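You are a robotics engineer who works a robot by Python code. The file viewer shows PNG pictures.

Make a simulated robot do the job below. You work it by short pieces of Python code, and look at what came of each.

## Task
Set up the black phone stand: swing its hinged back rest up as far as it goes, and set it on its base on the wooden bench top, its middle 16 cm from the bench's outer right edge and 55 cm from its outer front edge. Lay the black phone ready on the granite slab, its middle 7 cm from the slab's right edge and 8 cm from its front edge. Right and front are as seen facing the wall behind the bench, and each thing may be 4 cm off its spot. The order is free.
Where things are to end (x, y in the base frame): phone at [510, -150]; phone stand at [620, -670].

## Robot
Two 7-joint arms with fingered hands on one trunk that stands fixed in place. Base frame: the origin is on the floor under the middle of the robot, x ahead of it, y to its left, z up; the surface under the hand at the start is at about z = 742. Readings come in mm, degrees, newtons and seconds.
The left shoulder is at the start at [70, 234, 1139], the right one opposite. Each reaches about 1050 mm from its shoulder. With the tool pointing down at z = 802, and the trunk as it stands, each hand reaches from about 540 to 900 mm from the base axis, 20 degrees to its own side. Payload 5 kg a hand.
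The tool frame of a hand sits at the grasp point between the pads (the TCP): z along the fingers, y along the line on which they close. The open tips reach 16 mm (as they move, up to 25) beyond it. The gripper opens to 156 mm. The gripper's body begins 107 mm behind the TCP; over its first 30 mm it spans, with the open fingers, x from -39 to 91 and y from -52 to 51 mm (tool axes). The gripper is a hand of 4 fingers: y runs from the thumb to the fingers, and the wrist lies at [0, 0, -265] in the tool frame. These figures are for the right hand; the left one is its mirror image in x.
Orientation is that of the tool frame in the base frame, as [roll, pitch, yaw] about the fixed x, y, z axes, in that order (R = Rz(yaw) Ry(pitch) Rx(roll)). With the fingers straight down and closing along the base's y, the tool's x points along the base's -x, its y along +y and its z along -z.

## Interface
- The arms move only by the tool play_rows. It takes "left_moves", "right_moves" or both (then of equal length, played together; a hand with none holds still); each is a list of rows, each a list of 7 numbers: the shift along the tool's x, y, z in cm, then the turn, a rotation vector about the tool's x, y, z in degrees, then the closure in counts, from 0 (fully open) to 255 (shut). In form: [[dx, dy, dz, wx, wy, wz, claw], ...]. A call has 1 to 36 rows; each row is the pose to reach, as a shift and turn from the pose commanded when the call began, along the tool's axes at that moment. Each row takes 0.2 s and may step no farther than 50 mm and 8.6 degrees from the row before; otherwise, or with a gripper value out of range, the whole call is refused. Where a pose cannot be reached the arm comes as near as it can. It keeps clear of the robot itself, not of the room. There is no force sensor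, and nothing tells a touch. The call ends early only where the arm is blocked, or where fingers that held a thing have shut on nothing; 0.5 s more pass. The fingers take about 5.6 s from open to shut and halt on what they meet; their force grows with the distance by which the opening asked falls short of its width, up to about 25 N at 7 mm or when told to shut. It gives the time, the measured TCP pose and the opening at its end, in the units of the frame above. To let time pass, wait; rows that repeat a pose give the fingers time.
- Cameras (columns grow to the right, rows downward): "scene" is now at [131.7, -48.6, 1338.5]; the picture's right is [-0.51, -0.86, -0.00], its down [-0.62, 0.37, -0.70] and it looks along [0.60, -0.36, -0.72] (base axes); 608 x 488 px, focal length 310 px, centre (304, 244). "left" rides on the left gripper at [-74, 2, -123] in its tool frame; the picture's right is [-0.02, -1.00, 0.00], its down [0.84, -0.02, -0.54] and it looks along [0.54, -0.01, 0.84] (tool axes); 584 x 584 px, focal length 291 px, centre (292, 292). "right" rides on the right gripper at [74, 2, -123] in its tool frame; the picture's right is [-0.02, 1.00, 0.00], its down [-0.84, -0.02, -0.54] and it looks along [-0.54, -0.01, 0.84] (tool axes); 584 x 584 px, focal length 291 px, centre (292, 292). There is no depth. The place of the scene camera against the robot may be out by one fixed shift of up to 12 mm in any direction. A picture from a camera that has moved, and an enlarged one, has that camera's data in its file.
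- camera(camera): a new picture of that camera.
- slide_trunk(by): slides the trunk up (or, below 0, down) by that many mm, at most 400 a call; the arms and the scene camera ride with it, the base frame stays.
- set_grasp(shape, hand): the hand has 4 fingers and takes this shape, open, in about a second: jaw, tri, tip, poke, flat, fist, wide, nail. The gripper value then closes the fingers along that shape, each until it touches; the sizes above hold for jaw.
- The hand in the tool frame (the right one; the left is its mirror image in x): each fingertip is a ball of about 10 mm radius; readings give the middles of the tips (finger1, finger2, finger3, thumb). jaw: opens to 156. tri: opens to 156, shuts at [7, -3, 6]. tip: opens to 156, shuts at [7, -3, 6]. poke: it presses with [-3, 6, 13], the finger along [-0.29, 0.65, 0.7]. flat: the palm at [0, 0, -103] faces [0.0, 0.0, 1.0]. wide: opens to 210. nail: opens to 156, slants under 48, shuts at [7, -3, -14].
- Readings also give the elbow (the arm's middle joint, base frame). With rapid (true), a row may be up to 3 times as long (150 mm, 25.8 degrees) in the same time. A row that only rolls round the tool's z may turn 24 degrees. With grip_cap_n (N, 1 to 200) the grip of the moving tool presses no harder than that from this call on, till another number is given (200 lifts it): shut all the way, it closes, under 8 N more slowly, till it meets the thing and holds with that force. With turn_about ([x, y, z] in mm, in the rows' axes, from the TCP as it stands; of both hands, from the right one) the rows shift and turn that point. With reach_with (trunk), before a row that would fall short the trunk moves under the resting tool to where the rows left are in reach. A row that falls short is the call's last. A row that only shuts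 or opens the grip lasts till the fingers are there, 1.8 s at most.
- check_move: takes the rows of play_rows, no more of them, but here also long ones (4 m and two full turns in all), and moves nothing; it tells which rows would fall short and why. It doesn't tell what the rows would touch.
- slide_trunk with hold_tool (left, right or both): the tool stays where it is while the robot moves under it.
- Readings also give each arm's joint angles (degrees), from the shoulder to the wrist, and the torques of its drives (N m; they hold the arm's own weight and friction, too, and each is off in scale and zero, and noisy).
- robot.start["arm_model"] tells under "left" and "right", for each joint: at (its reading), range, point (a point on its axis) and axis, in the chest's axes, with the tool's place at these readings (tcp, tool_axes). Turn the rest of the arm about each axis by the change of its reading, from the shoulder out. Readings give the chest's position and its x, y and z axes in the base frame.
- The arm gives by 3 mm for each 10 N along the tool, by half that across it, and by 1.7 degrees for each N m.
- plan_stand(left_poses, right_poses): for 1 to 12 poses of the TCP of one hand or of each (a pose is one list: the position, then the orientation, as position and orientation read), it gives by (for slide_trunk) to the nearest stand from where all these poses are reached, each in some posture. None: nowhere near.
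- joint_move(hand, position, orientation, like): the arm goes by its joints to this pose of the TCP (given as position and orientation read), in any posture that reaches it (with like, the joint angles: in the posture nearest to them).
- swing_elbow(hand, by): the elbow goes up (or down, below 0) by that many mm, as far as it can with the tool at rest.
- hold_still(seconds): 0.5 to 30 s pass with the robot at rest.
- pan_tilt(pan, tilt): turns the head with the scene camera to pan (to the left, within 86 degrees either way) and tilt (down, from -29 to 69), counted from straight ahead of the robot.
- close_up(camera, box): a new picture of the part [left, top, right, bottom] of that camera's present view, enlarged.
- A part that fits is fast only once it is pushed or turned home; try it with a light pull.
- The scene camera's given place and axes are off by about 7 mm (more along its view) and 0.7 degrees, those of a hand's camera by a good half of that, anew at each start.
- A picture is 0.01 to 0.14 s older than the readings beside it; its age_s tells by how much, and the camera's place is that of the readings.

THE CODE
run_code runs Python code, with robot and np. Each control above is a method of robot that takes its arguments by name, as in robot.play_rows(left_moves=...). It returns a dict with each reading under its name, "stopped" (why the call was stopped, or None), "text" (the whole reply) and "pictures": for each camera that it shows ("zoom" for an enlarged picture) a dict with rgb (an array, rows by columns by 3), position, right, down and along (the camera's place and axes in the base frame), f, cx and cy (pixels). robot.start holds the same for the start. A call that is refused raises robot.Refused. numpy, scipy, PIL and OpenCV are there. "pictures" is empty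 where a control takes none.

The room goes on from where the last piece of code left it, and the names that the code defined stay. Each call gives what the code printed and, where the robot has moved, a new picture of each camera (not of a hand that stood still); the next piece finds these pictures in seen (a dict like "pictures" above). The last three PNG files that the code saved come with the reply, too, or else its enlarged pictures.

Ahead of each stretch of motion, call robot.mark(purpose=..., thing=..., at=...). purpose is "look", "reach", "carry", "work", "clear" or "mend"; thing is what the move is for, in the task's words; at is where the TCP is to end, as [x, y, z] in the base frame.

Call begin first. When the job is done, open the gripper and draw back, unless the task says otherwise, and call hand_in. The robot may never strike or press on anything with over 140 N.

Request:
begin()

```text
The code runs in /workdir/runs/start0.
clock: 0.0
left_position: [451.3, -50.6, 1015.0]
left_orientation: [180.0, 0.0, 179.9]
left_gripper_width: 155.7
left_shape: jaw
left_fingertips: [[-22.1, 88.0, 5.9], [22.5, 88.5, 5.9], [21.7, -88.1, 6.4], [-22.5, -88.0, 6.1]]
left_joint angles: [84.3, 22.5, -66.0, 102.2, -90.7, 112.4, -11.5]
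left_joint torques: [23.77, 1.44, 11.57, -0.54, 1.06, -0.05, -0.05]
left_elbow: [404.7, 338.2, 1119.9]
right_position: [381.4, -500.1, 1051.7]
right_orientation: [180.0, -0.1, 179.9]
right_gripper_width: 156.2
right_shape: jaw
right_fingertips: [[22.5, 87.0, 6.7], [-21.9, 87.0, 6.2], [-22.4, -86.4, 6.0], [21.7, -87.2, 6.2]]
right_joint angles: [28.4, 143.6, -36.9, 114.0, -46.2, 76.9, 78.2]
right_joint torques: [5.5, 12.57, 9.73, -6.85, 0.81, 0.06, 0.01]
right_elbow: [-38.6, -456.6, 1388.4]
trunk travel left (down, up): [-525.0, 415.0]
chest position: [0.1, -0.9, 1139.0]
chest axes: [[1.0, 0.0002, -0.0001], [-0.0002, 1.0, 0.0002], [0.0001, -0.0002, 1.0]]
head pan, tilt: [-30.7, 45.8]
at 0 s; pictures: scene, right, left
```

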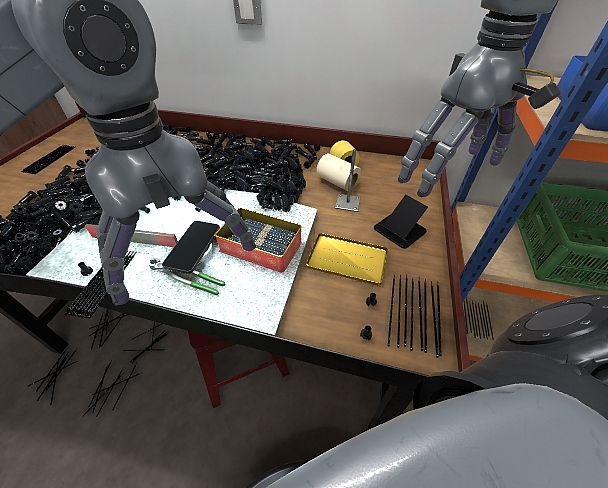

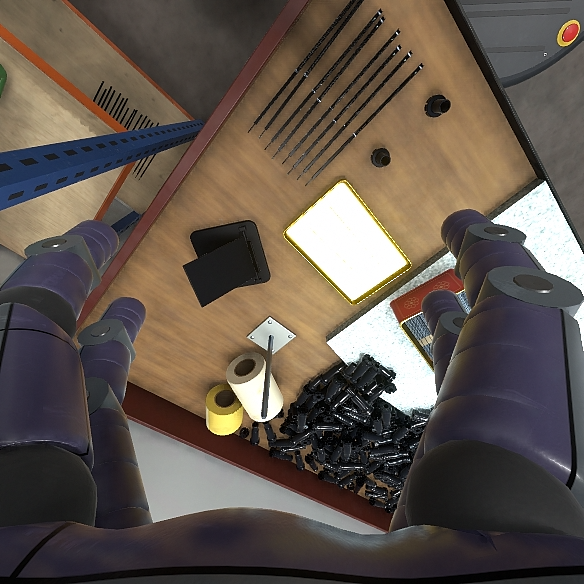

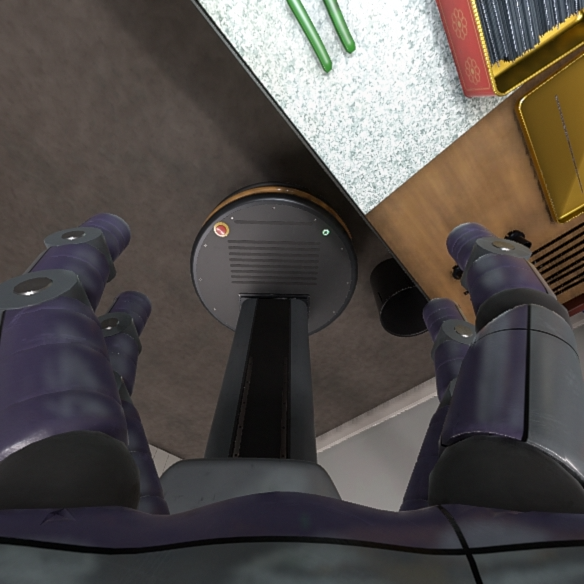

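```python
import numpy as np, pprint
from PIL import Image
print(robot.start.keys())
for k,v in robot.start['pictures'].items():
    print(k,{a:b for a,b in v.items() if a!='rgb'})
pprint.pprint(robot.start['arm_model'])
z1=robot.close_up(camera='scene',box=[350,170,450,270])
z2=robot.close_up(camera='scene',box=[135,200,245,310])
z3=robot.close_up(camera='right',box=[170,205,290,325])
for z in (z1,z2,z3): print({a:b for a,b in z['pictures']['zoom'].items() if a!='rgb'}, z['pictures']['zoom']['rgb'].shape)
```

```text
dict_keys(['stopped', 'text', 'clock', 'left_position', 'left_orientation', 'left_gripper_width', 'left_shape', 'left_fingertips', 'left_joint angles', 'left_joint torques', 'left_elbow', 'right_position', 'right_orientation', 'right_gripper_width', 'right_shape', 'right_fingertips', 'right_joint angles', 'right_joint torques', 'right_elbow', 'trunk travel left (down, up)', 'chest position', 'chest axes', 'head pan, tilt', 'pictures', 'arm_model'])
scene {'position': array([ 131.7,  -48.6, 1338.5]), 'right': array([-5.099e-01, -8.602e-01, -1.000e-04]), 'down': array([-0.6164,  0.3654, -0.6975]), 'along': array([ 0.6   , -0.3556, -0.7166]), 'f': 310.2, 'cx': 304.0, 'cy': 244.0, 'age_s': 0.028}
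right {'position': array([ 307.1, -498.5, 1175.4]), 'right': array([0.0244, 0.9997, 0.002 ]), 'down': array([ 0.8379, -0.0216,  0.5454]), 'along': array([ 0.5452, -0.0116, -0.8382]), 'f': 291.0, 'cx': 292.0, 'cy': 292.0, 'age_s': 0.028}
left {'position': array([ 524.4,  -47.8, 1139. ]), 'right': array([ 0.024 , -0.9997, -0.001 ]), 'down': array([-0.8383, -0.0206,  0.5448]), 'along': array([-0.5448, -0.0122, -0.8386]), 'f': 291.0, 'cx': 292.0, 'cy': 292.0, 'age_s': 0.029}
{'left': {'at': [84.35, 22.48, -65.99, 102.2, -90.66, 112.42, -11.51],
          'axis': [[0.0, -1.0, 0.0002],
                   [0.0984, 0.0002, 0.9951],
                   [-0.9196, -0.3823, 0.091],
                   [0.0649, -0.3762, -0.9243],
                   [-0.1845, 0.9057, -0.3816],
                   [0.9799, 0.1996, 0.0],
                   [0.0, 0.0002, 1.0]],
          'point': [[69.9, 157.2, 0.1],
                    [69.9, 233.8, 0.0],
                    [166.8, 274.1, -9.5],
                    [405.7, 340.4, -19.8],
                    [462.9, 224.3, 31.5],
                    [449.4, -49.5, 141.1],
                    [449.4, -49.5, 86.1]],
          'range': [[-66.0, 170.0],
                    [-23.0, 147.0],
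                    [-147.0, 147.0],
                    [2.0, 144.0],
                    [-164.0, 164.0],
                    [-115.0, 115.0],
                    [-172.0, 172.0]],
          'slides': [False, False, False, False, False, False, False],
          'tcp': [449.4, -49.5, -123.5],
          'tool_axes': [[-1.0, -0.0001, 0.0],
                        [-0.0001, 1.0, -0.0002],
                        [0.0, -0.0002, -1.0]]},
 'right': {'at': [28.43, 143.57, -36.93, 114.02, -46.22, 76.87, 78.18],
           'axis': [[0.0, -1.0, 0.0002],
                    [-0.8793, -0.0001, -0.4762],
                    [-0.3832, -0.5937, 0.7076],
                    [0.3022, 0.6433, 0.7035],
                    [0.9532, -0.1998, -0.2268],
                    [0.2053, 0.9787, 0.0003],
                    [0.0004, 0.0003, -1.0]],
           'point': [[69.9, -156.8, 0.1],
                     [69.9, -233.4, 0.1],
                     [29.5, -296.0, 74.7],
                     [-36.1, -457.9, 251.0],
                     [93.0, -509.2, 242.4],
                     [380.8, -500.2, 177.3],
                     [380.8, -500.2, 122.3]],
           'range': [[-66.0, 170.0],
                     [-23.0, 147.0],
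                     [-147.0, 147.0],
                     [2.0, 144.0],
                     [-164.0, 164.0],
                     [-115.0, 115.0],
                     [-172.0, 172.0]],
           'slides': [False, False, False, False, False, False, False],
           'tcp': [380.9, -500.1, -87.4],
           'tool_axes': [[-1.0, 0.0005, -0.0004],
                         [0.0005, 1.0, 0.0003],
                         [0.0004, 0.0003, -1.0]]}}
{'position': array([ 131.7,  -48.6, 1338.5]), 'right': array([-5.099e-01, -8.602e-01, -1.000e-04]), 'down': array([-0.6164,  0.3654, -0.6975]), 'along': array([ 0.6   , -0.3556, -0.7166]), 'f': 1513.7, 'cx': -164.5, 'cy': 361.1, 'age_s': 0.028} (488, 608, 3)
{'position': array([ 131.7,  -48.6, 1338.5]), 'right': array([-5.099e-01, -8.602e-01, -1.000e-04]), 'down': array([-0.6164,  0.3654, -0.6975]), 'along': array([ 0.6   , -0.3556, -0.7166]), 'f': 1376.1, 'cx': 809.7, 'cy': 195.2, 'age_s': 0.028} (488, 608, 3)
{'position': array([ 307.1, -498.5, 1175.4]), 'right': array([0.0244, 0.9997, 0.002 ]), 'down': array([ 0.8379, -0.0216,  0.5454]), 'along': array([ 0.5452, -0.0116, -0.8382]), 'f': 1416.1, 'cx': 593.7, 'cy': 423.4, 'age_s': 0.028} (584, 584, 3)
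at 0 s; pictures: 002_zoom.png, 003_zoom.png, 004_zoom.png
```

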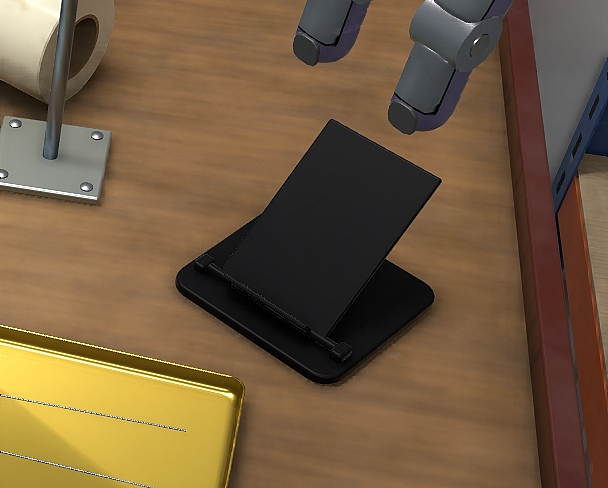

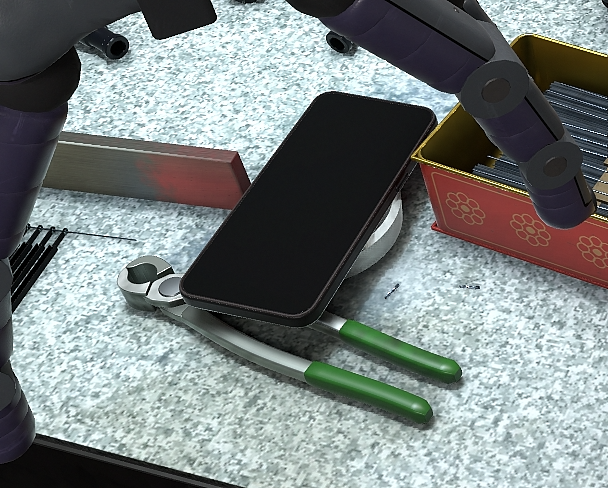

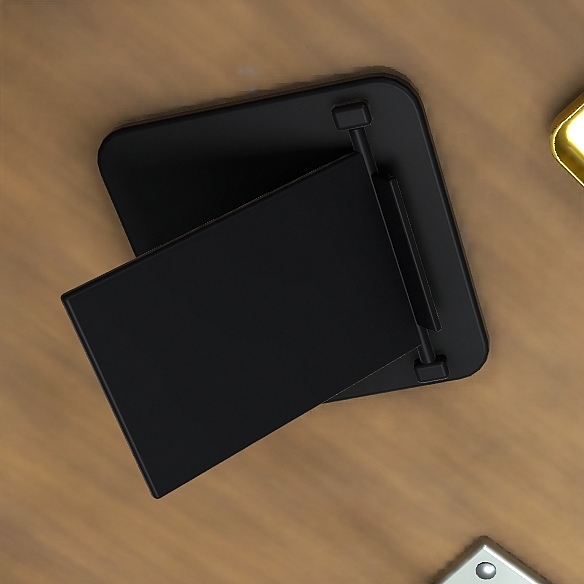

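```python
from scipy.spatial.transform import Rotation as Rot
import cv2
def ray(p,u,v):
    d=p['along']+p['right']*(u-p['cx'])/p['f']+p['down']*(v-p['cy'])/p['f']
    return np.array(p['position'],float),d/np.linalg.norm(d)
def onz(p,u,v,z):
    o,d=ray(p,u,v); return o+d*(z-o[2])/d[2]
def tri(*obs):
    A=np.zeros((3,3));b=np.zeros(3);L=[]
    for p,u,v in obs:
        o,d=ray(p,u,v);M=np.eye(3)-np.outer(d,d);A+=M;b+=M@o;L.append((M,o))
    X=np.linalg.solve(A,b)
    return X,[round(float(np.linalg.norm(M@(X-o))),1) for M,o in L]
def proj(p,X):
    d=np.array(X,float)-p['position']
    return np.array([p['cx']+p['f']*(d@p['right'])/(d@p['along']),p['cy']+p['f']*(d@p['down'])/(d@p['along'])])
def gam(p,name,g=0.5,s=1):
    a=(255*(p['rgb']/255.)**g).astype(np.uint8)
    im=Image.fromarray(a)
    if s!=1: im=im.resize((int(im.width*s),int(im.height*s)),Image.LANCZOS)
    im.save(name)
np.set_printoptions(precision=1,suppress=True)
S1=z1['pictures']['zoom'];S2=z2['pictures']['zoom'];R1=z3['pictures']['zoom']
S0=robot.start['pictures']['scene'];R0=robot.start['pictures']['right'];L0=robot.start['pictures']['left']
print('top corner a',tri((S1,441,180),(R1,62,296)))
print('top corner b',tri((S1,331,120),(R1,157,498)))
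print('hinge block a',tri((S1,342,349),(R1,352,114)))
print('hinge block b',tri((S1,203,261),(R1,431,371)))
print('plate screw',tri((S1,97,135),(R1,485,570)),tri((S1,86,187),(R1,485,570)))
gam(S1,'a.png',0.45,1.6);gam(R1,'b.png',0.45,1.5)
z=robot.close_up(camera='scene',box=[155,210,235,290]);S3=z['pictures']['zoom'];gam(S3,'c.png',0.6,1.6)
```

```text
top corner a (array([ 499.6, -648.7,  826.2]), [10.5, 10.5])
top corner b (array([ 573.8, -639.5,  820.3]), [9.7, 9.7])
hinge block a (array([ 472. , -572.4,  762.7]), [10.5, 10.5])
hinge block b (array([ 569.1, -558.7,  755. ]), [10.2, 10.2])
plate screw (array([ 643.7, -540.9,  790.3]), [20.8, 20.8]) (array([ 665.3, -547.8,  745.8]), [9.4, 9.4])
at 0 s; pictures: a.png, b.png, c.png
```

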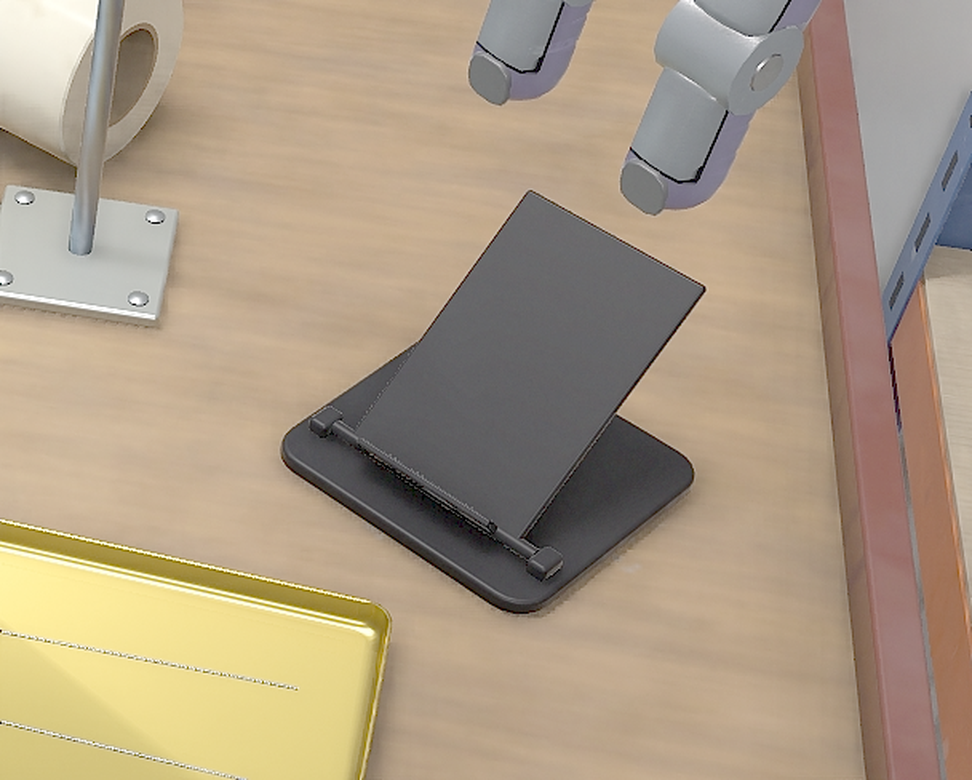

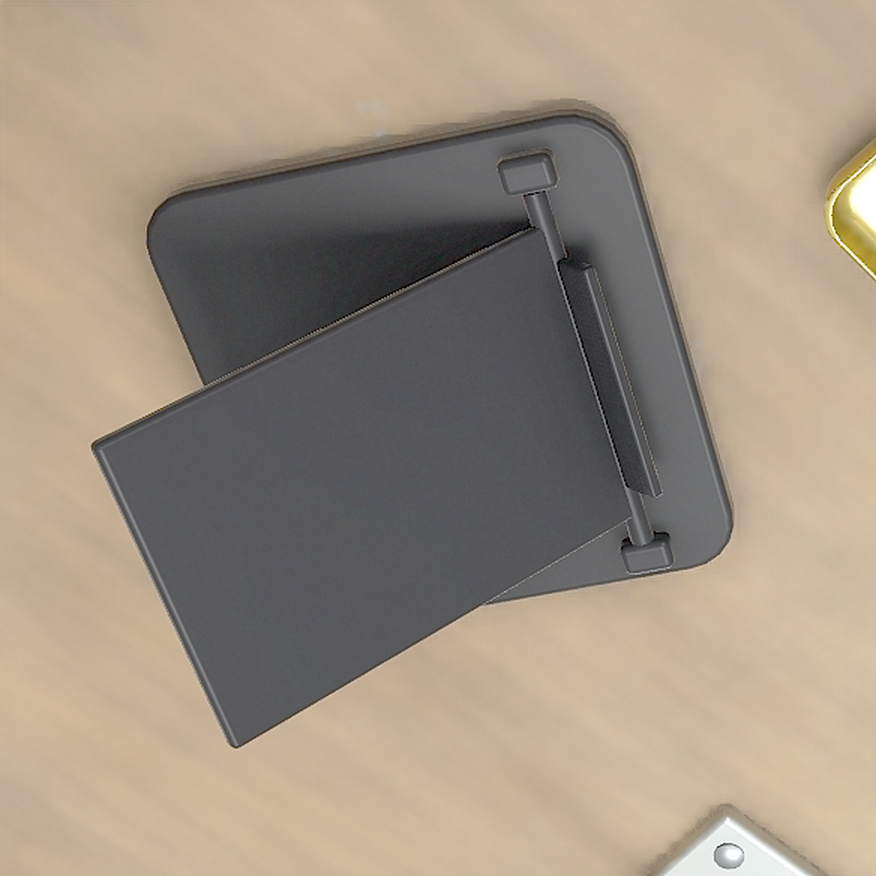

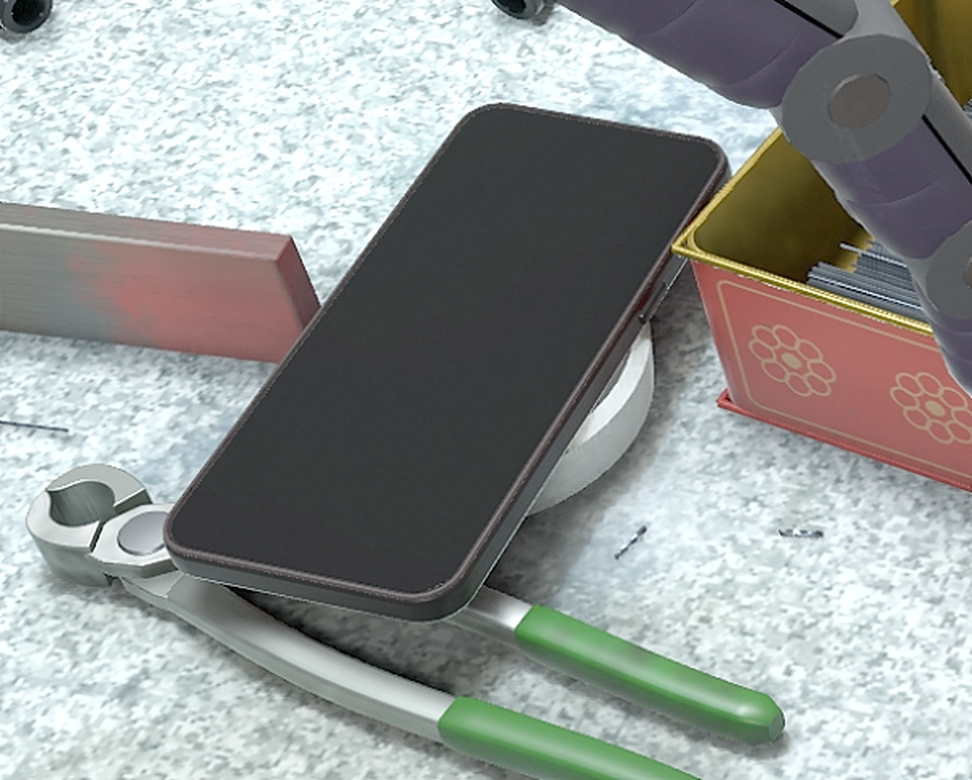

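```python
def cu(cam,box):
    return robot.close_up(camera=cam,box=box)['pictures']['zoom']
Sa=cu('scene',[230,200,410,345]);Ra=cu('right',[370,80,584,340]);La=cu('left',[300,0,584,284])
for p in (Sa,Ra,La): print(p['f'],p['cx'],p['cy'],p['rgb'].shape)
```

```text
1043.9 250.2 148.1 (488, 608, 3)
653.6 -71.9 476.2 (584, 584, 3)
598.4 -16.5 600.5 (584, 584, 3)
at 0 s; pictures: 006_zoom.png, 007_zoom.png, 008_zoom.png
```

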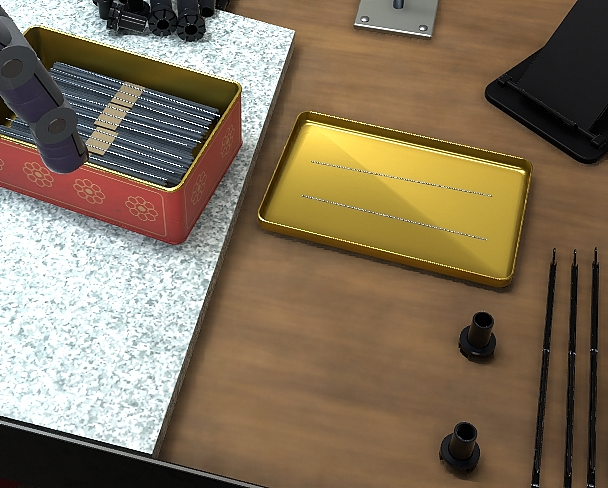

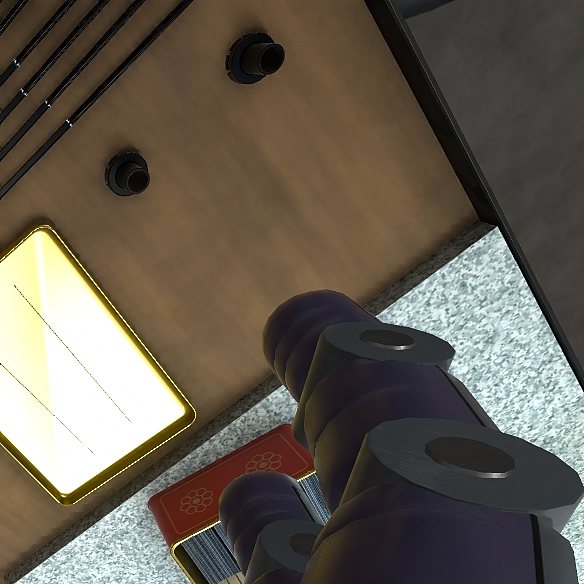

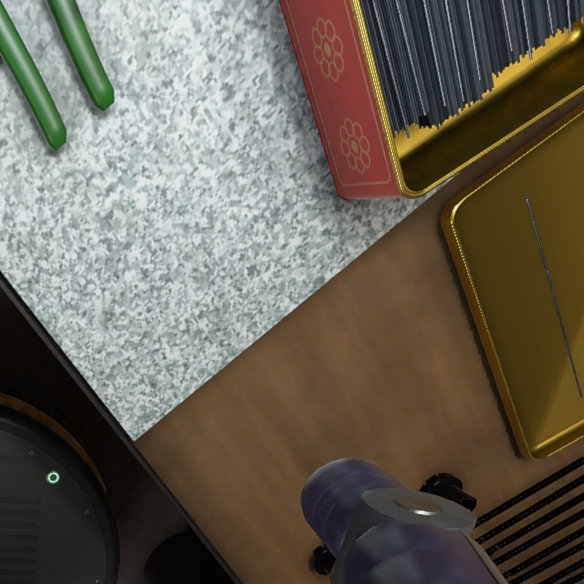

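```python
from scipy.optimize import least_squares
def Rof(o): return Rot.from_euler('xyz',o,degrees=True).as_matrix()
# correction per camera in its own axes: shift(3), rotvec(3)
corr={'s':np.zeros(6),'r':np.zeros(6),'l':np.zeros(6)}
def fix(p,c,cr=None):
    x=(cr or corr)[c]
    A=np.array([p['right'],p['down'],p['along']]).T
    q=dict(p);q['position']=np.array(p['position'])+A@x[:3]
    B=A@Rot.from_rotvec(x[3:],degrees=True).as_matrix()
    q['right'],q['down'],q['along']=B.T
    return q
feats={
'n1a':[('s',Sa,302,196),('r',Ra,131,422),('l',La,527,196)],
'n1b':[('s',Sa,487,239),('r',Ra,14,286),('l',La,581,397)],
'n2a':[('s',Sa,311,162),('r',Ra,93,453)],
'b1':[('s',Sa,483,319),('r',Ra,138,180)],
'b2':[('s',Sa,465,431),('r',Ra,272,59)],
'f1':[('s',Sa,142,208),('l',La,354,146)],
'f2':[('s',Sa,90,193),('l',La,327,49)],
'p1':[('s',S2,456,372),('l',La,106,101)],
'p2':[('s',S2,427,412),('l',La,57,141)],
'ta':[('s',S1,441,180),('r',R1,62,296)],
'tb':[('s',S1,331,120),('r',R1,157,498)],
'ha':[('s',S1,342,349),('r',R1,352,116)],
'hb':[('s',S1,203,261),('r',R1,431,372)],
'sc':[('s',S1,86,187),('r',R1,485,570)],
'slabback':[('s',Sa,295,30),('r',R0,326.5,341.5)],
}
def BA(feats,verbose=True):
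    names=list(feats)
    X0=[tri(*[(fix(p,c),u,v) for c,p,u,v in feats[n]])[0] for n in names]
    def res(x):
        cr={'s':x[:6],'r':x[6:12],'l':x[12:18]}
        r=list(x[:6]/[9,9,11,.6,.6,.6])+list(x[6:12]/[3,3,4,.35,.35,.35])+list(x[12:18]/[3,3,4,.35,.35,.35])
        for i,n in enumerate(names):
            X=x[18+3*i:21+3*i]
            for c,p,u,v in feats[n]:
                r+=list((proj(fix(p,c,cr),X)-[u,v])/max(1.0,p['f']/700))
        return np.array(r)
    s=least_squares(res,np.r_[corr['s'],corr['r'],corr['l'],np.ravel(X0)],loss='soft_l1',f_scale=2)
    x=s.x;corr.update({'s':x[:6],'r':x[6:12],'l':x[12:18]})
    out={}
    for i,n in enumerate(names):
        out[n]=x[18+3*i:21+3*i]
        if verbose: print(n,out[n],tri(*[(fix(p,c),u,v) for c,p,u,v in feats[n]])[1])
    print({k:np.round(v,2).tolist() for k,v in corr.items()})
    return out
P=BA(feats)
```

```text
n1a [ 543.5 -349.2  743.3] [0.4, 0.1, 0.4]
n1b [ 438.3 -441.5  743.2] [0.4, 0.4, 0.3]
n2a [ 570.2 -374.5  742.3] [0.3, 0.3]
b1 [ 371.3 -377.3  772.2] [0.3, 0.3]
b2 [ 314.7 -316.   772.1] [0.1, 0.1]
f1 [ 558.3 -223.8  788.3] [0.3, 0.3]
f2 [ 591.9 -200.1  786.2] [0.2, 0.2]
p1 [ 573.9 -108.4  765.2] [0.1, 0.1]
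p2 [557.8 -86.4 765.2] [0.2, 0.2]
ta [ 489.  -649.3  822.5] [0.2, 0.2]
tb [ 559.2 -636.3  822.5] [0.2, 0.2]
ha [ 463.7 -574.2  755.4] [0.2, 0.2]
hb [ 558.2 -558.3  752.9] [0.0, 0.0]
sc [ 651.2 -546.2  747. ] [0.1, 0.1]
slabback [ 694.1 -438.9  759.3] [1.0, 1.0]
{'s': [6.21, 10.18, -13.26, -0.39, 0.22, 0.23], 'r': [1.48, -0.28, -0.32, 0.05, 0.06, 0.19], 'l': [1.64, -1.42, -1.82, 0.07, 0.4, -0.18]}
at 0 s; pictures: none, as the robot has not moved
```

```python
def ortho(p,c,z,x0,x1,y0,y1,s=2,name=None,pts=(),g=0.7):
    q=fix(p,c)
    xs=np.arange(x1,x0,-1/s);ys=np.arange(y1,y0,-1/s)
    X,Y=np.meshgrid(xs,ys,indexing='ij')
    D=np.stack([X,Y,np.full_like(X,z)],-1)-q['position']
    a=D@q['along']
    u=q['cx']+q['f']*(D@q['right'])/a;v=q['cy']+q['f']*(D@q['down'])/a
    u[a<0]=-10
    im=cv2.remap((255*(p['rgb']/255.)**g).astype(np.uint8),u.astype('f'),v.astype('f'),cv2.INTER_CUBIC)
    for x in range(int(np.ceil(x0/50))*50,x1,50):
        r=int((x1-x)*s);cv2.line(im,(0,r),(12,r),(255,0,0),1);cv2.putText(im,str(x),(14,r+4),0,0.4,(255,0,0))
    for y in range(int(np.ceil(y0/50))*50,y1,50):
        r=int((y1-y)*s);cv2.line(im,(r,0),(r,12),(255,0,0),1);cv2.putText(im,str(y),(r-14,24),0,0.4,(255,0,0))
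    for x,y in pts: cv2.circle(im,(int((y1-y)*s),int((x1-x)*s)),4,(255,0,255),-1)
    if name: Image.fromarray(im).save(name)
    return im
ortho(S0,'s',742,100,1100,-950,250,0.9,'a.png',[(510,-150),(620,-670)])
ortho(R0,'r',742,350,850,-900,-400,2,'b.png',[(510,-150),(620,-670)])
Sb=cu('scene',[130,190,300,340])
ortho(Sb,'s',760,400,850,-300,150,2,'c.png',[(510,-150),(620,-670)])
print('slab corner',tri((fix(Ra,'r'),497,227),(fix(La,'l'),134,440),(fix(Sa,'s'),153,456)))
```

```text
slab corner (array([ 405.2, -150.8,  758.5]), [1.3, 1.3, 1.6])
at 0 s; pictures: a.png, b.png, c.png
```

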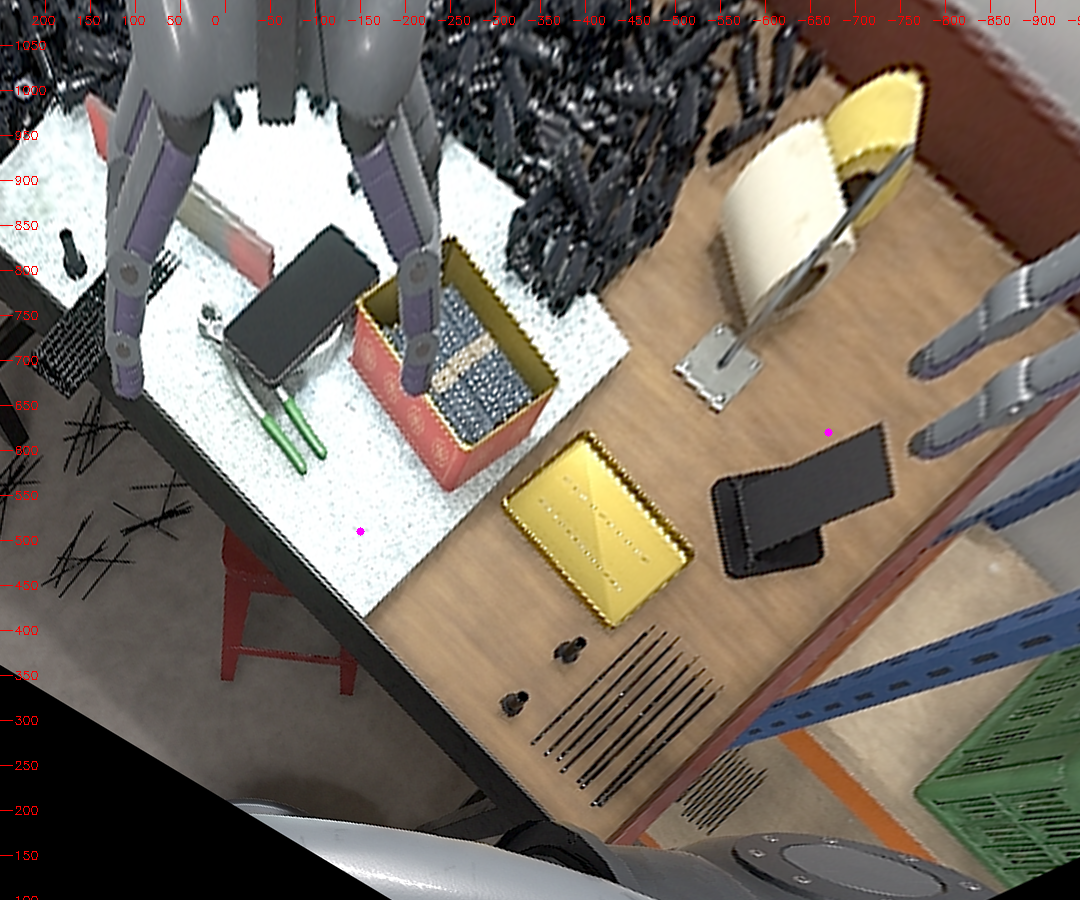

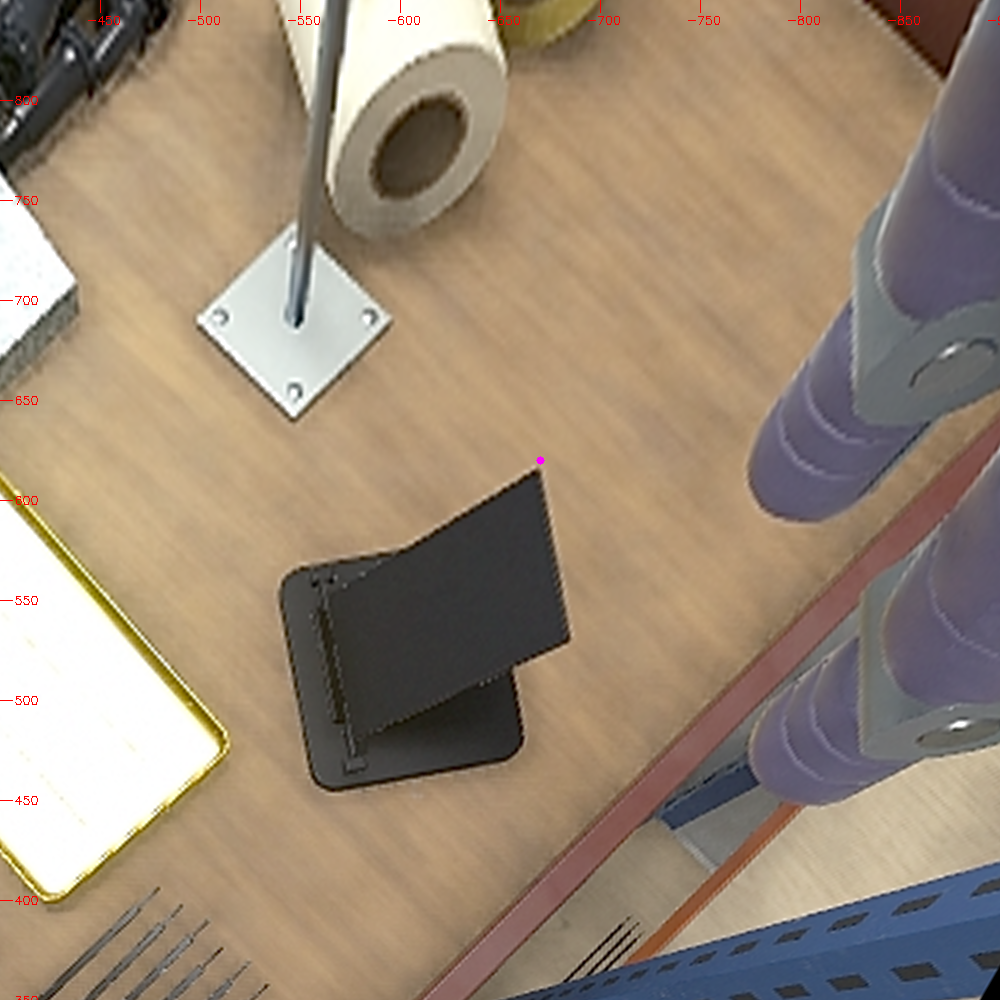

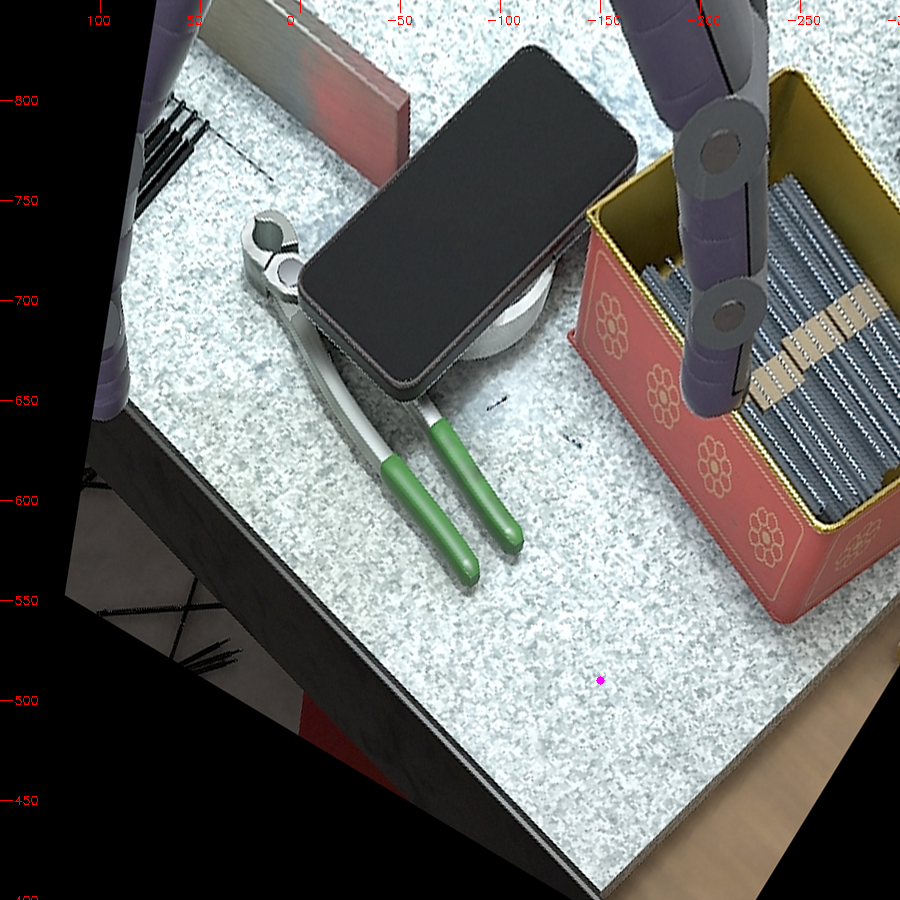

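```python
Sc=cu('scene',[330,0,608,330]);Rc=cu('right',[0,0,300,300]);Rd=cu('right',[190,300,340,450])
for p in (Sc,Rc,Rd): print(p['f'],p['cx'],p['cy'],p['rgb'].shape)
```

```text
458.7 158.4 360.8 (488, 608, 3)
566.5 568.4 568.4 (584, 584, 3)
1132.9 397.1 -31.1 (584, 584, 3)
at 0 s; pictures: 010_zoom.png, 011_zoom.png, 012_zoom.png
```

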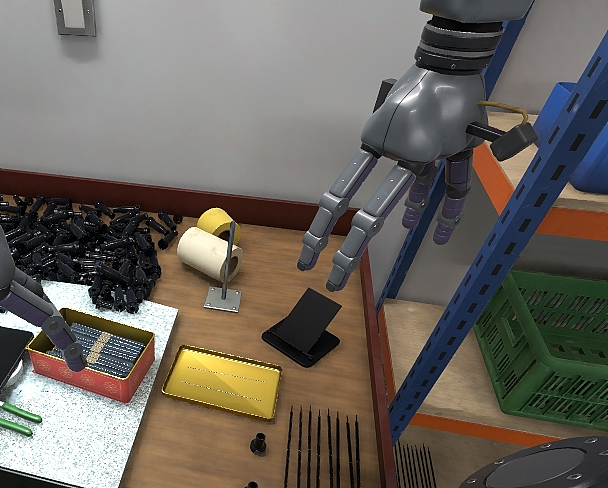

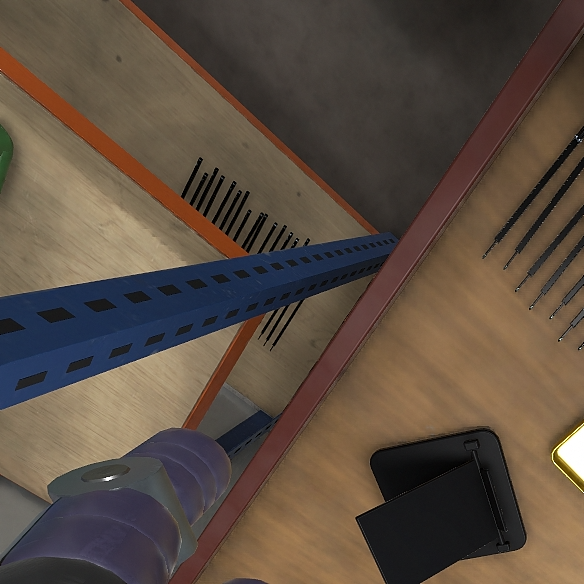

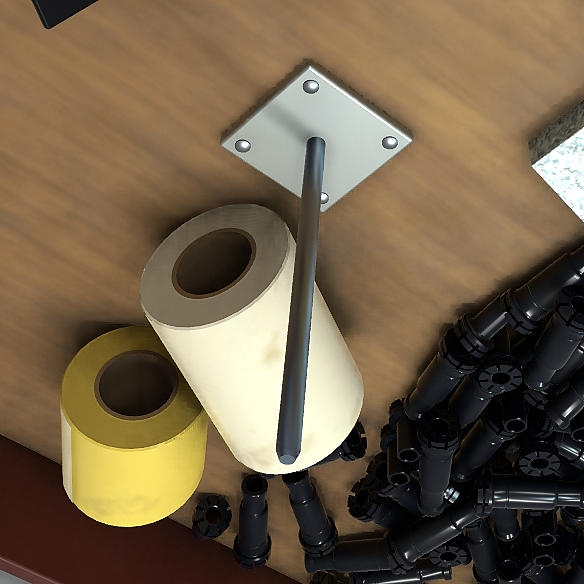

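```python
def az(p,u,v):
    o,d=ray(p,u,v);return o[:2],d[:2]/np.linalg.norm(d[:2])
def isect(a,b):
    t=np.linalg.solve(np.array([a[1],-b[1]]).T,b[0]-a[0]);return a[0]+t[0]*a[1]
s=fix(Sc,'s');r=fix(Rc,'r')
for (u,v) in [(388,412),(512,200),(604,20),(397,440),(550,207),(608,115),(530,180)]:
    o,d=az(s,u,v);print('s',u,v,np.degrees(np.arctan2(d[1],d[0])))
for (u,v) in [(0,298),(390,233),(0,364),(0,409),(375,274)]:
    o,d=az(r,u,v);print('r',u,v,np.degrees(np.arctan2(d[1],d[0])))
for a in [(512,200),(550,207)]:
    for b in [(0,298),(0,364),(0,409)]:
        print(a,b,isect(az(s,*a),az(r,*b)))
print('rod top',tri((s,233,223),(fix(Rd,'r'),288,458)))
for z in (760,770,780):
    print(z,'rail outer R',onz(r,565,0,z),onz(r,400,238,z),onz(r,200,535,z),'S',onz(s,364,235,z),onz(s,395,470,z))
for z in (950,1000,1050): print('shelf',z,onz(s,512,195,z),onz(s,480,143,z),onz(s,555,207,z))
print(s['position'],r['position'])
```

```text
s 388 412 -70.23887500295706
s 512 200 -70.16019393197894
s 604 20 -69.30532909800047
s 397 440 -73.44342171759422
s 550 207 -73.3833996449379
s 608 115 -73.21828707831219
s 530 180 -70.63632786127152
r 0 298 -83.30211328987396
r 390 233 -82.71176468105246
r 0 364 -77.90333415305251
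r 0 409 -74.35462023181339
r 375 274 -73.60768105954287
(512, 200) (0, 298) [ 321.  -618.3]
(512, 200) (0, 364) [ 349.9 -698.6]
(512, 200) (0, 409) [ 409.1 -862.7]
(550, 207) (0, 298) [ 344.2 -815.8]
(550, 207) (0, 364) [  453.7 -1182.9]
(550, 207) (0, 409) [ 1186.3 -3637.6]
rod top (array([ 689.3, -546.8,  918.4]), [1.2, 1.2])
760 rail outer R [ 217.7 -494.5  760. ] [ 323.8 -602.3  760. ] [ 533.9 -810.5  760. ] S [ 696.8 -966.4  760. ] [ 233.1 -511.   760. ]
770 rail outer R [ 219.8 -494.6  770. ] [ 323.4 -599.7  770. ] [ 528.4 -802.9  770. ] S [ 686.8 -950.6  770. ] [ 231.1 -503.   770. ]
780 rail outer R [ 222.  -494.6  780. ] [ 323.  -597.2  780. ] [ 523.  -795.4  780. ] S [ 676.7 -934.7  780. ] [ 229. -495.  780.]
shelf 950 [  463.4 -1001.    950. ] [  638.9 -1174.6   950. ] [  399.  -1022.1   950. ]
shelf 1000 [ 418.8 -878.8 1000. ] [  571.8 -1030.1  1000. ] [ 362.6 -897.2 1000. ]
shelf 1050 [ 374.1 -756.6 1050. ] [ 504.7 -885.7 1050. ] [ 326.2 -772.2 1050. ]
[ 114.3  -45.5 1340.9] [ 306.7 -497.  1175.5]
at 0 s; pictures: none, as the robot has not moved
```

```python
Lb=cu('left',[230,0,530,300])
ortho(Lb,'l',759,370,620,-300,0,3,'a.png',[(510,-150)])
Re=cu('right',[510,150,570,210]);gam(Re,'b.png',0.5)
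Sd=cu('scene',[250,305,310,355]);gam(Sd,'c.png',0.5)
print(Re['f'],Re['cx'],Re['cy'],Sd['f'],Sd['cx'],Sd['cy'])
```

```text
2832.3 -2121.9 1382.1 3027.4 538.2 -595.4
at 0 s; pictures: a.png, b.png, c.png
```

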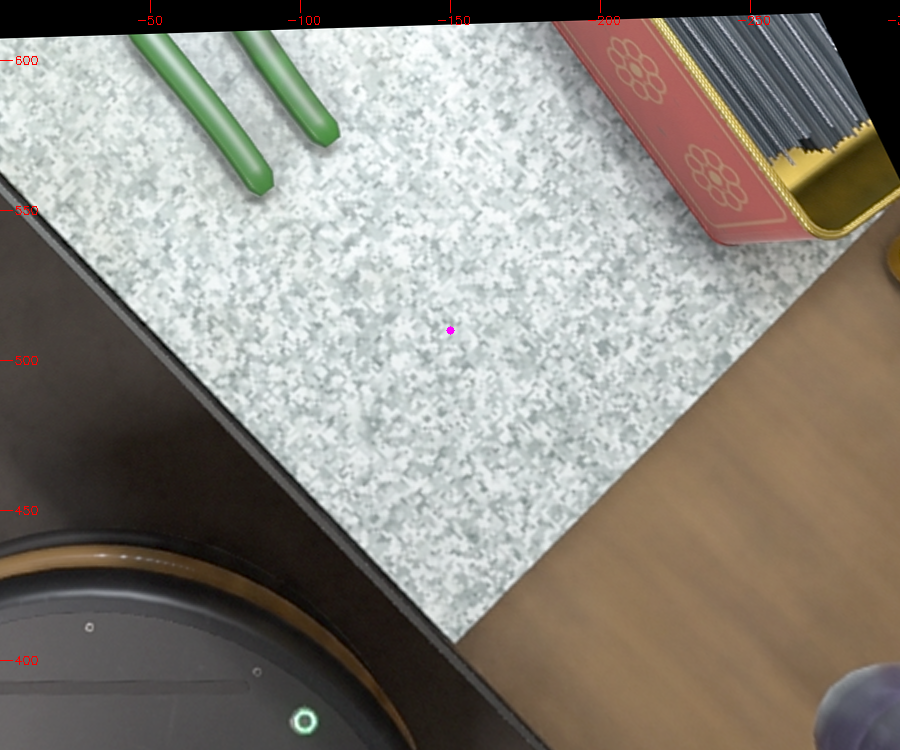

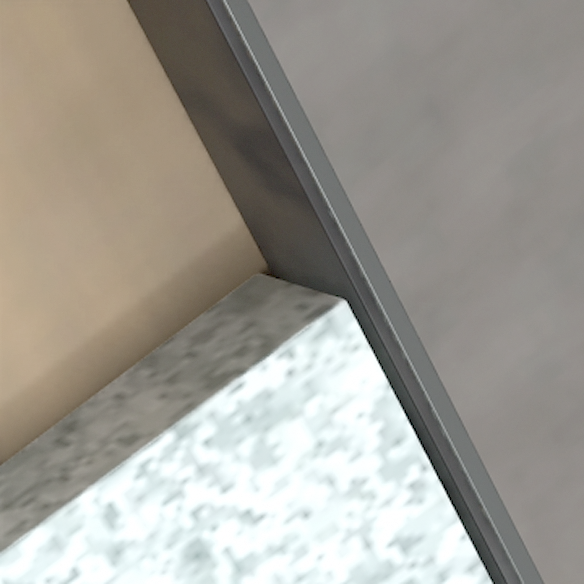

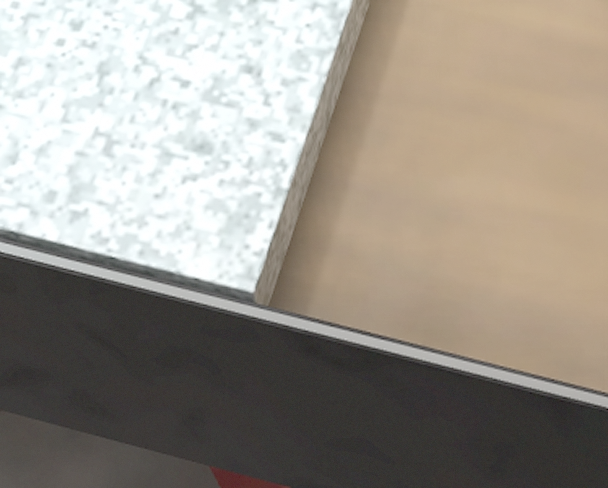

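```python
from scipy.spatial.transform import Slerp
from scipy.interpolate import CubicSpline, PchipInterpolator
cmd={h:[np.array(robot.start[h+'_position'],float),Rof(robot.start[h+'_orientation']),0] for h in ('left','right')}
def claw(w): return float(np.clip(255*(1-w/156),0,255))
def torows(h,poses):
    p0,R0_,_=cmd[h]
    return [[*map(float,R0_.T@(p-p0)/10),*map(float,Rot.from_matrix(R0_.T@R).as_rotvec(degrees=True)),int(round(c))] for p,R,c in poses]
def ease(t): return t*t*(3-2*t)
def bez(P,t):
    P=[np.array(p,float) for p in P]
    while len(P)>1: P=[a*(1-t)+b*t for a,b in zip(P[:-1],P[1:])]
    return P[0]
def path(start,p1,R1,c1,n,via=(),rot_end=1.0,rot_start=0.0):
    p0,R0_,c0=start
    sl=Slerp([0,1],Rot.from_matrix([R0_,R1]))
    ts=np.linspace(0,1,400);C=np.array([bez([p0,*via,p1],t) for t in ts])
    L=np.r_[0,np.cumsum(np.linalg.norm(np.diff(C,axis=0),axis=1))]+ts*1e-6
    out=[]
    for i in range(1,n+1):
        s=ease(i/n);t=np.interp(s*L[-1],L,ts)
        sr=ease(np.clip((i/n-rot_start)/(rot_end-rot_start),0,1))
        out.append((bez([p0,*via,p1],t),sl(sr).as_matrix(),c0+(c1-c0)*i/n))
    return out
last=robot.start
def show(r,h):
    print('t',r['clock'],'stopped',r['stopped'])
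    for k in ('position','orientation','gripper_width','fingertips','joint angles','joint torques','elbow'): print(' ',k,r[h+'_'+k])
    print('  cmd',cmd[h][0],Rot.from_matrix(cmd[h][1]).as_euler('xyz',degrees=True),cmd[h][2],'chest',r['chest position'])
def play(h,poses,**kw):
    global last
    r=robot.play_rows(**{h+'_moves':torows(h,poses)},**kw)
    cmd[h]=[np.array(poses[-1][0]),poses[-1][1],poses[-1][2]];last=r
    show(r,h)
    if r['stopped']: print(r['text'])
    return r
def check(h,poses):
    print(robot.check_move(**{h+'_moves':torows(h,poses)})['text'])
pl=path(cmd['left'],[678,-52,865],Rof([180,0,135]),claw(104),12,via=[[650,-52,980]])
check('left',pl)
print('slab corner',tri((fix(Re,'r'),346,299),(fix(Sd,'s'),254,292),(fix(La,'l'),134,440)),'foot',onz(fix(Re,'r'),258,274,742))
```

```text
every row is in reach
left fingertips at the last pose, as now bent (base frame): [[754.0, -4.0, 859.0], [723.0, 27.0, 859.0], [599.0, -98.0, 859.0], [630.0, -129.0, 859.0]]
slab corner (array([ 405.4, -150.8,  759.2]), [0.9, 0.9, 1.2]) foot [ 405.5 -149.9  742. ]
at 0 s; pictures: scene
```

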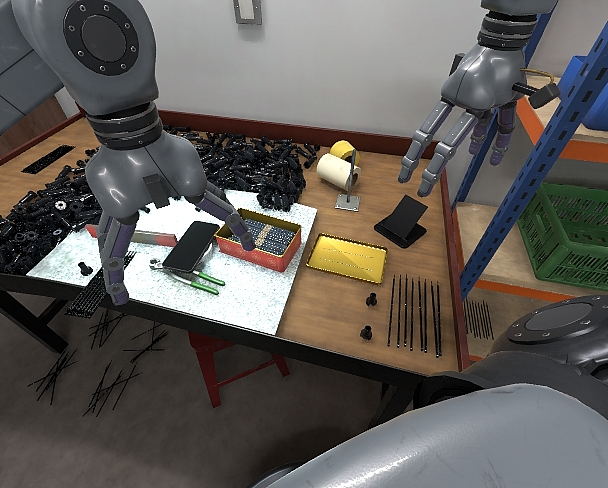

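```python
robot.mark(purpose='reach',thing='black phone',at=[680,-54,793])
r=play('left',pl)
L1=robot.camera(camera='left')['pictures']['left']
S4=cu('scene',[130,190,250,310])
```

```text
t 2.9 stopped None
  position [676.5, -50.8, 864.6]
  orientation [-179.7, 0.2, 135.0]
  gripper_width 93.0
  fingertips [[-21.7, 52.3, 6.9], [21.9, 52.3, 7.3], [21.3, -51.7, 6.9], [-21.3, -56.1, 5.8]]
  joint angles [87.0, 14.0, -86.1, 62.1, -93.9, 91.3, -87.0]
  joint torques [30.26, 1.97, 11.65, 0.69, 1.08, -0.18, -0.01]
  elbow [418.5, 287.1, 1120.0]
  cmd [678. -52. 865.] [180.   0. 135.] 85.00000000000001 chest [0.7, 0.5, 1136.0]
at 3 s; pictures: scene, left, 020_zoom.png
```

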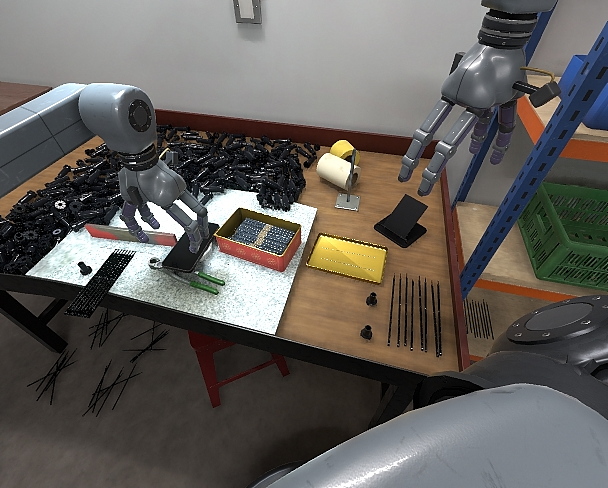

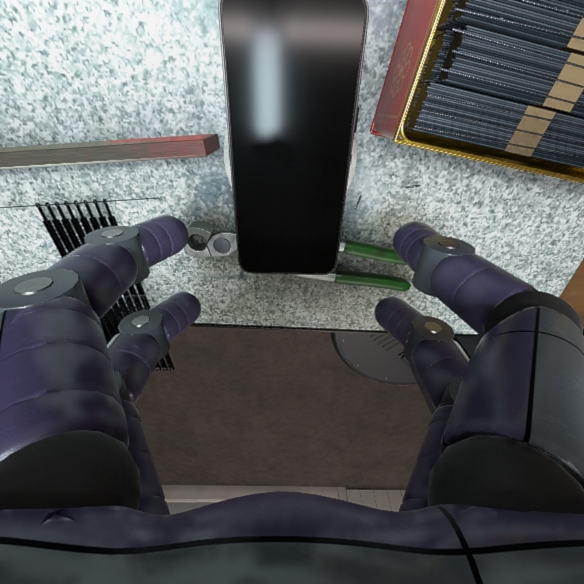

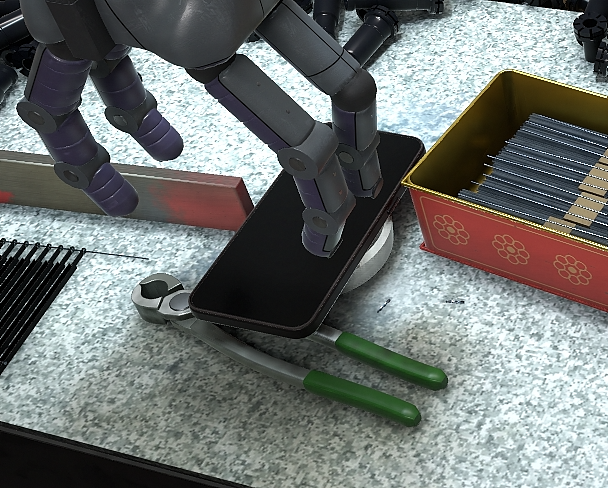

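```python
L2=cu('left',[140,0,440,300]);gam(L2,'a.png',0.55,1.6)
L3=cu('left',[215,170,365,320]);gam(L3,'b.png',0.5,1.6)
S5=cu('scene',[155,245,205,285]);gam(S5,'c.png',0.5,1.6)
for p in (L2,L3,S5): print({a:b for a,b in p.items() if a!='rgb'})
print(robot.camera(camera='left')['text'])
```

```text
{'position': array([ 731.1, -101. ,  990.1]), 'right': array([-0.7, -0.7,  0. ]), 'down': array([-0.6,  0.6,  0.5]), 'along': array([-0.4,  0.4, -0.8]), 'f': 566.5, 'cx': 295.9, 'cy': 568.4, 'age_s': 0.034}
{'position': array([ 731.1, -101. ,  990.1]), 'right': array([-0.7, -0.7,  0. ]), 'down': array([-0.6,  0.6,  0.5]), 'along': array([-0.4,  0.4, -0.8]), 'f': 1132.9, 'cx': 299.8, 'cy': 475.0, 'age_s': 0.034}
{'position': array([ 131.7,  -48.6, 1336.7]), 'right': array([-0.5, -0.9, -0. ]), 'down': array([-0.6,  0.4, -0.7]), 'along': array([ 0.6, -0.4, -0.7]), 'f': 3771.9, 'cx': 1811.8, 'cy': -11.4, 'age_s': 0.033}
taken
at 3 s; pictures: a.png, b.png, c.png
```

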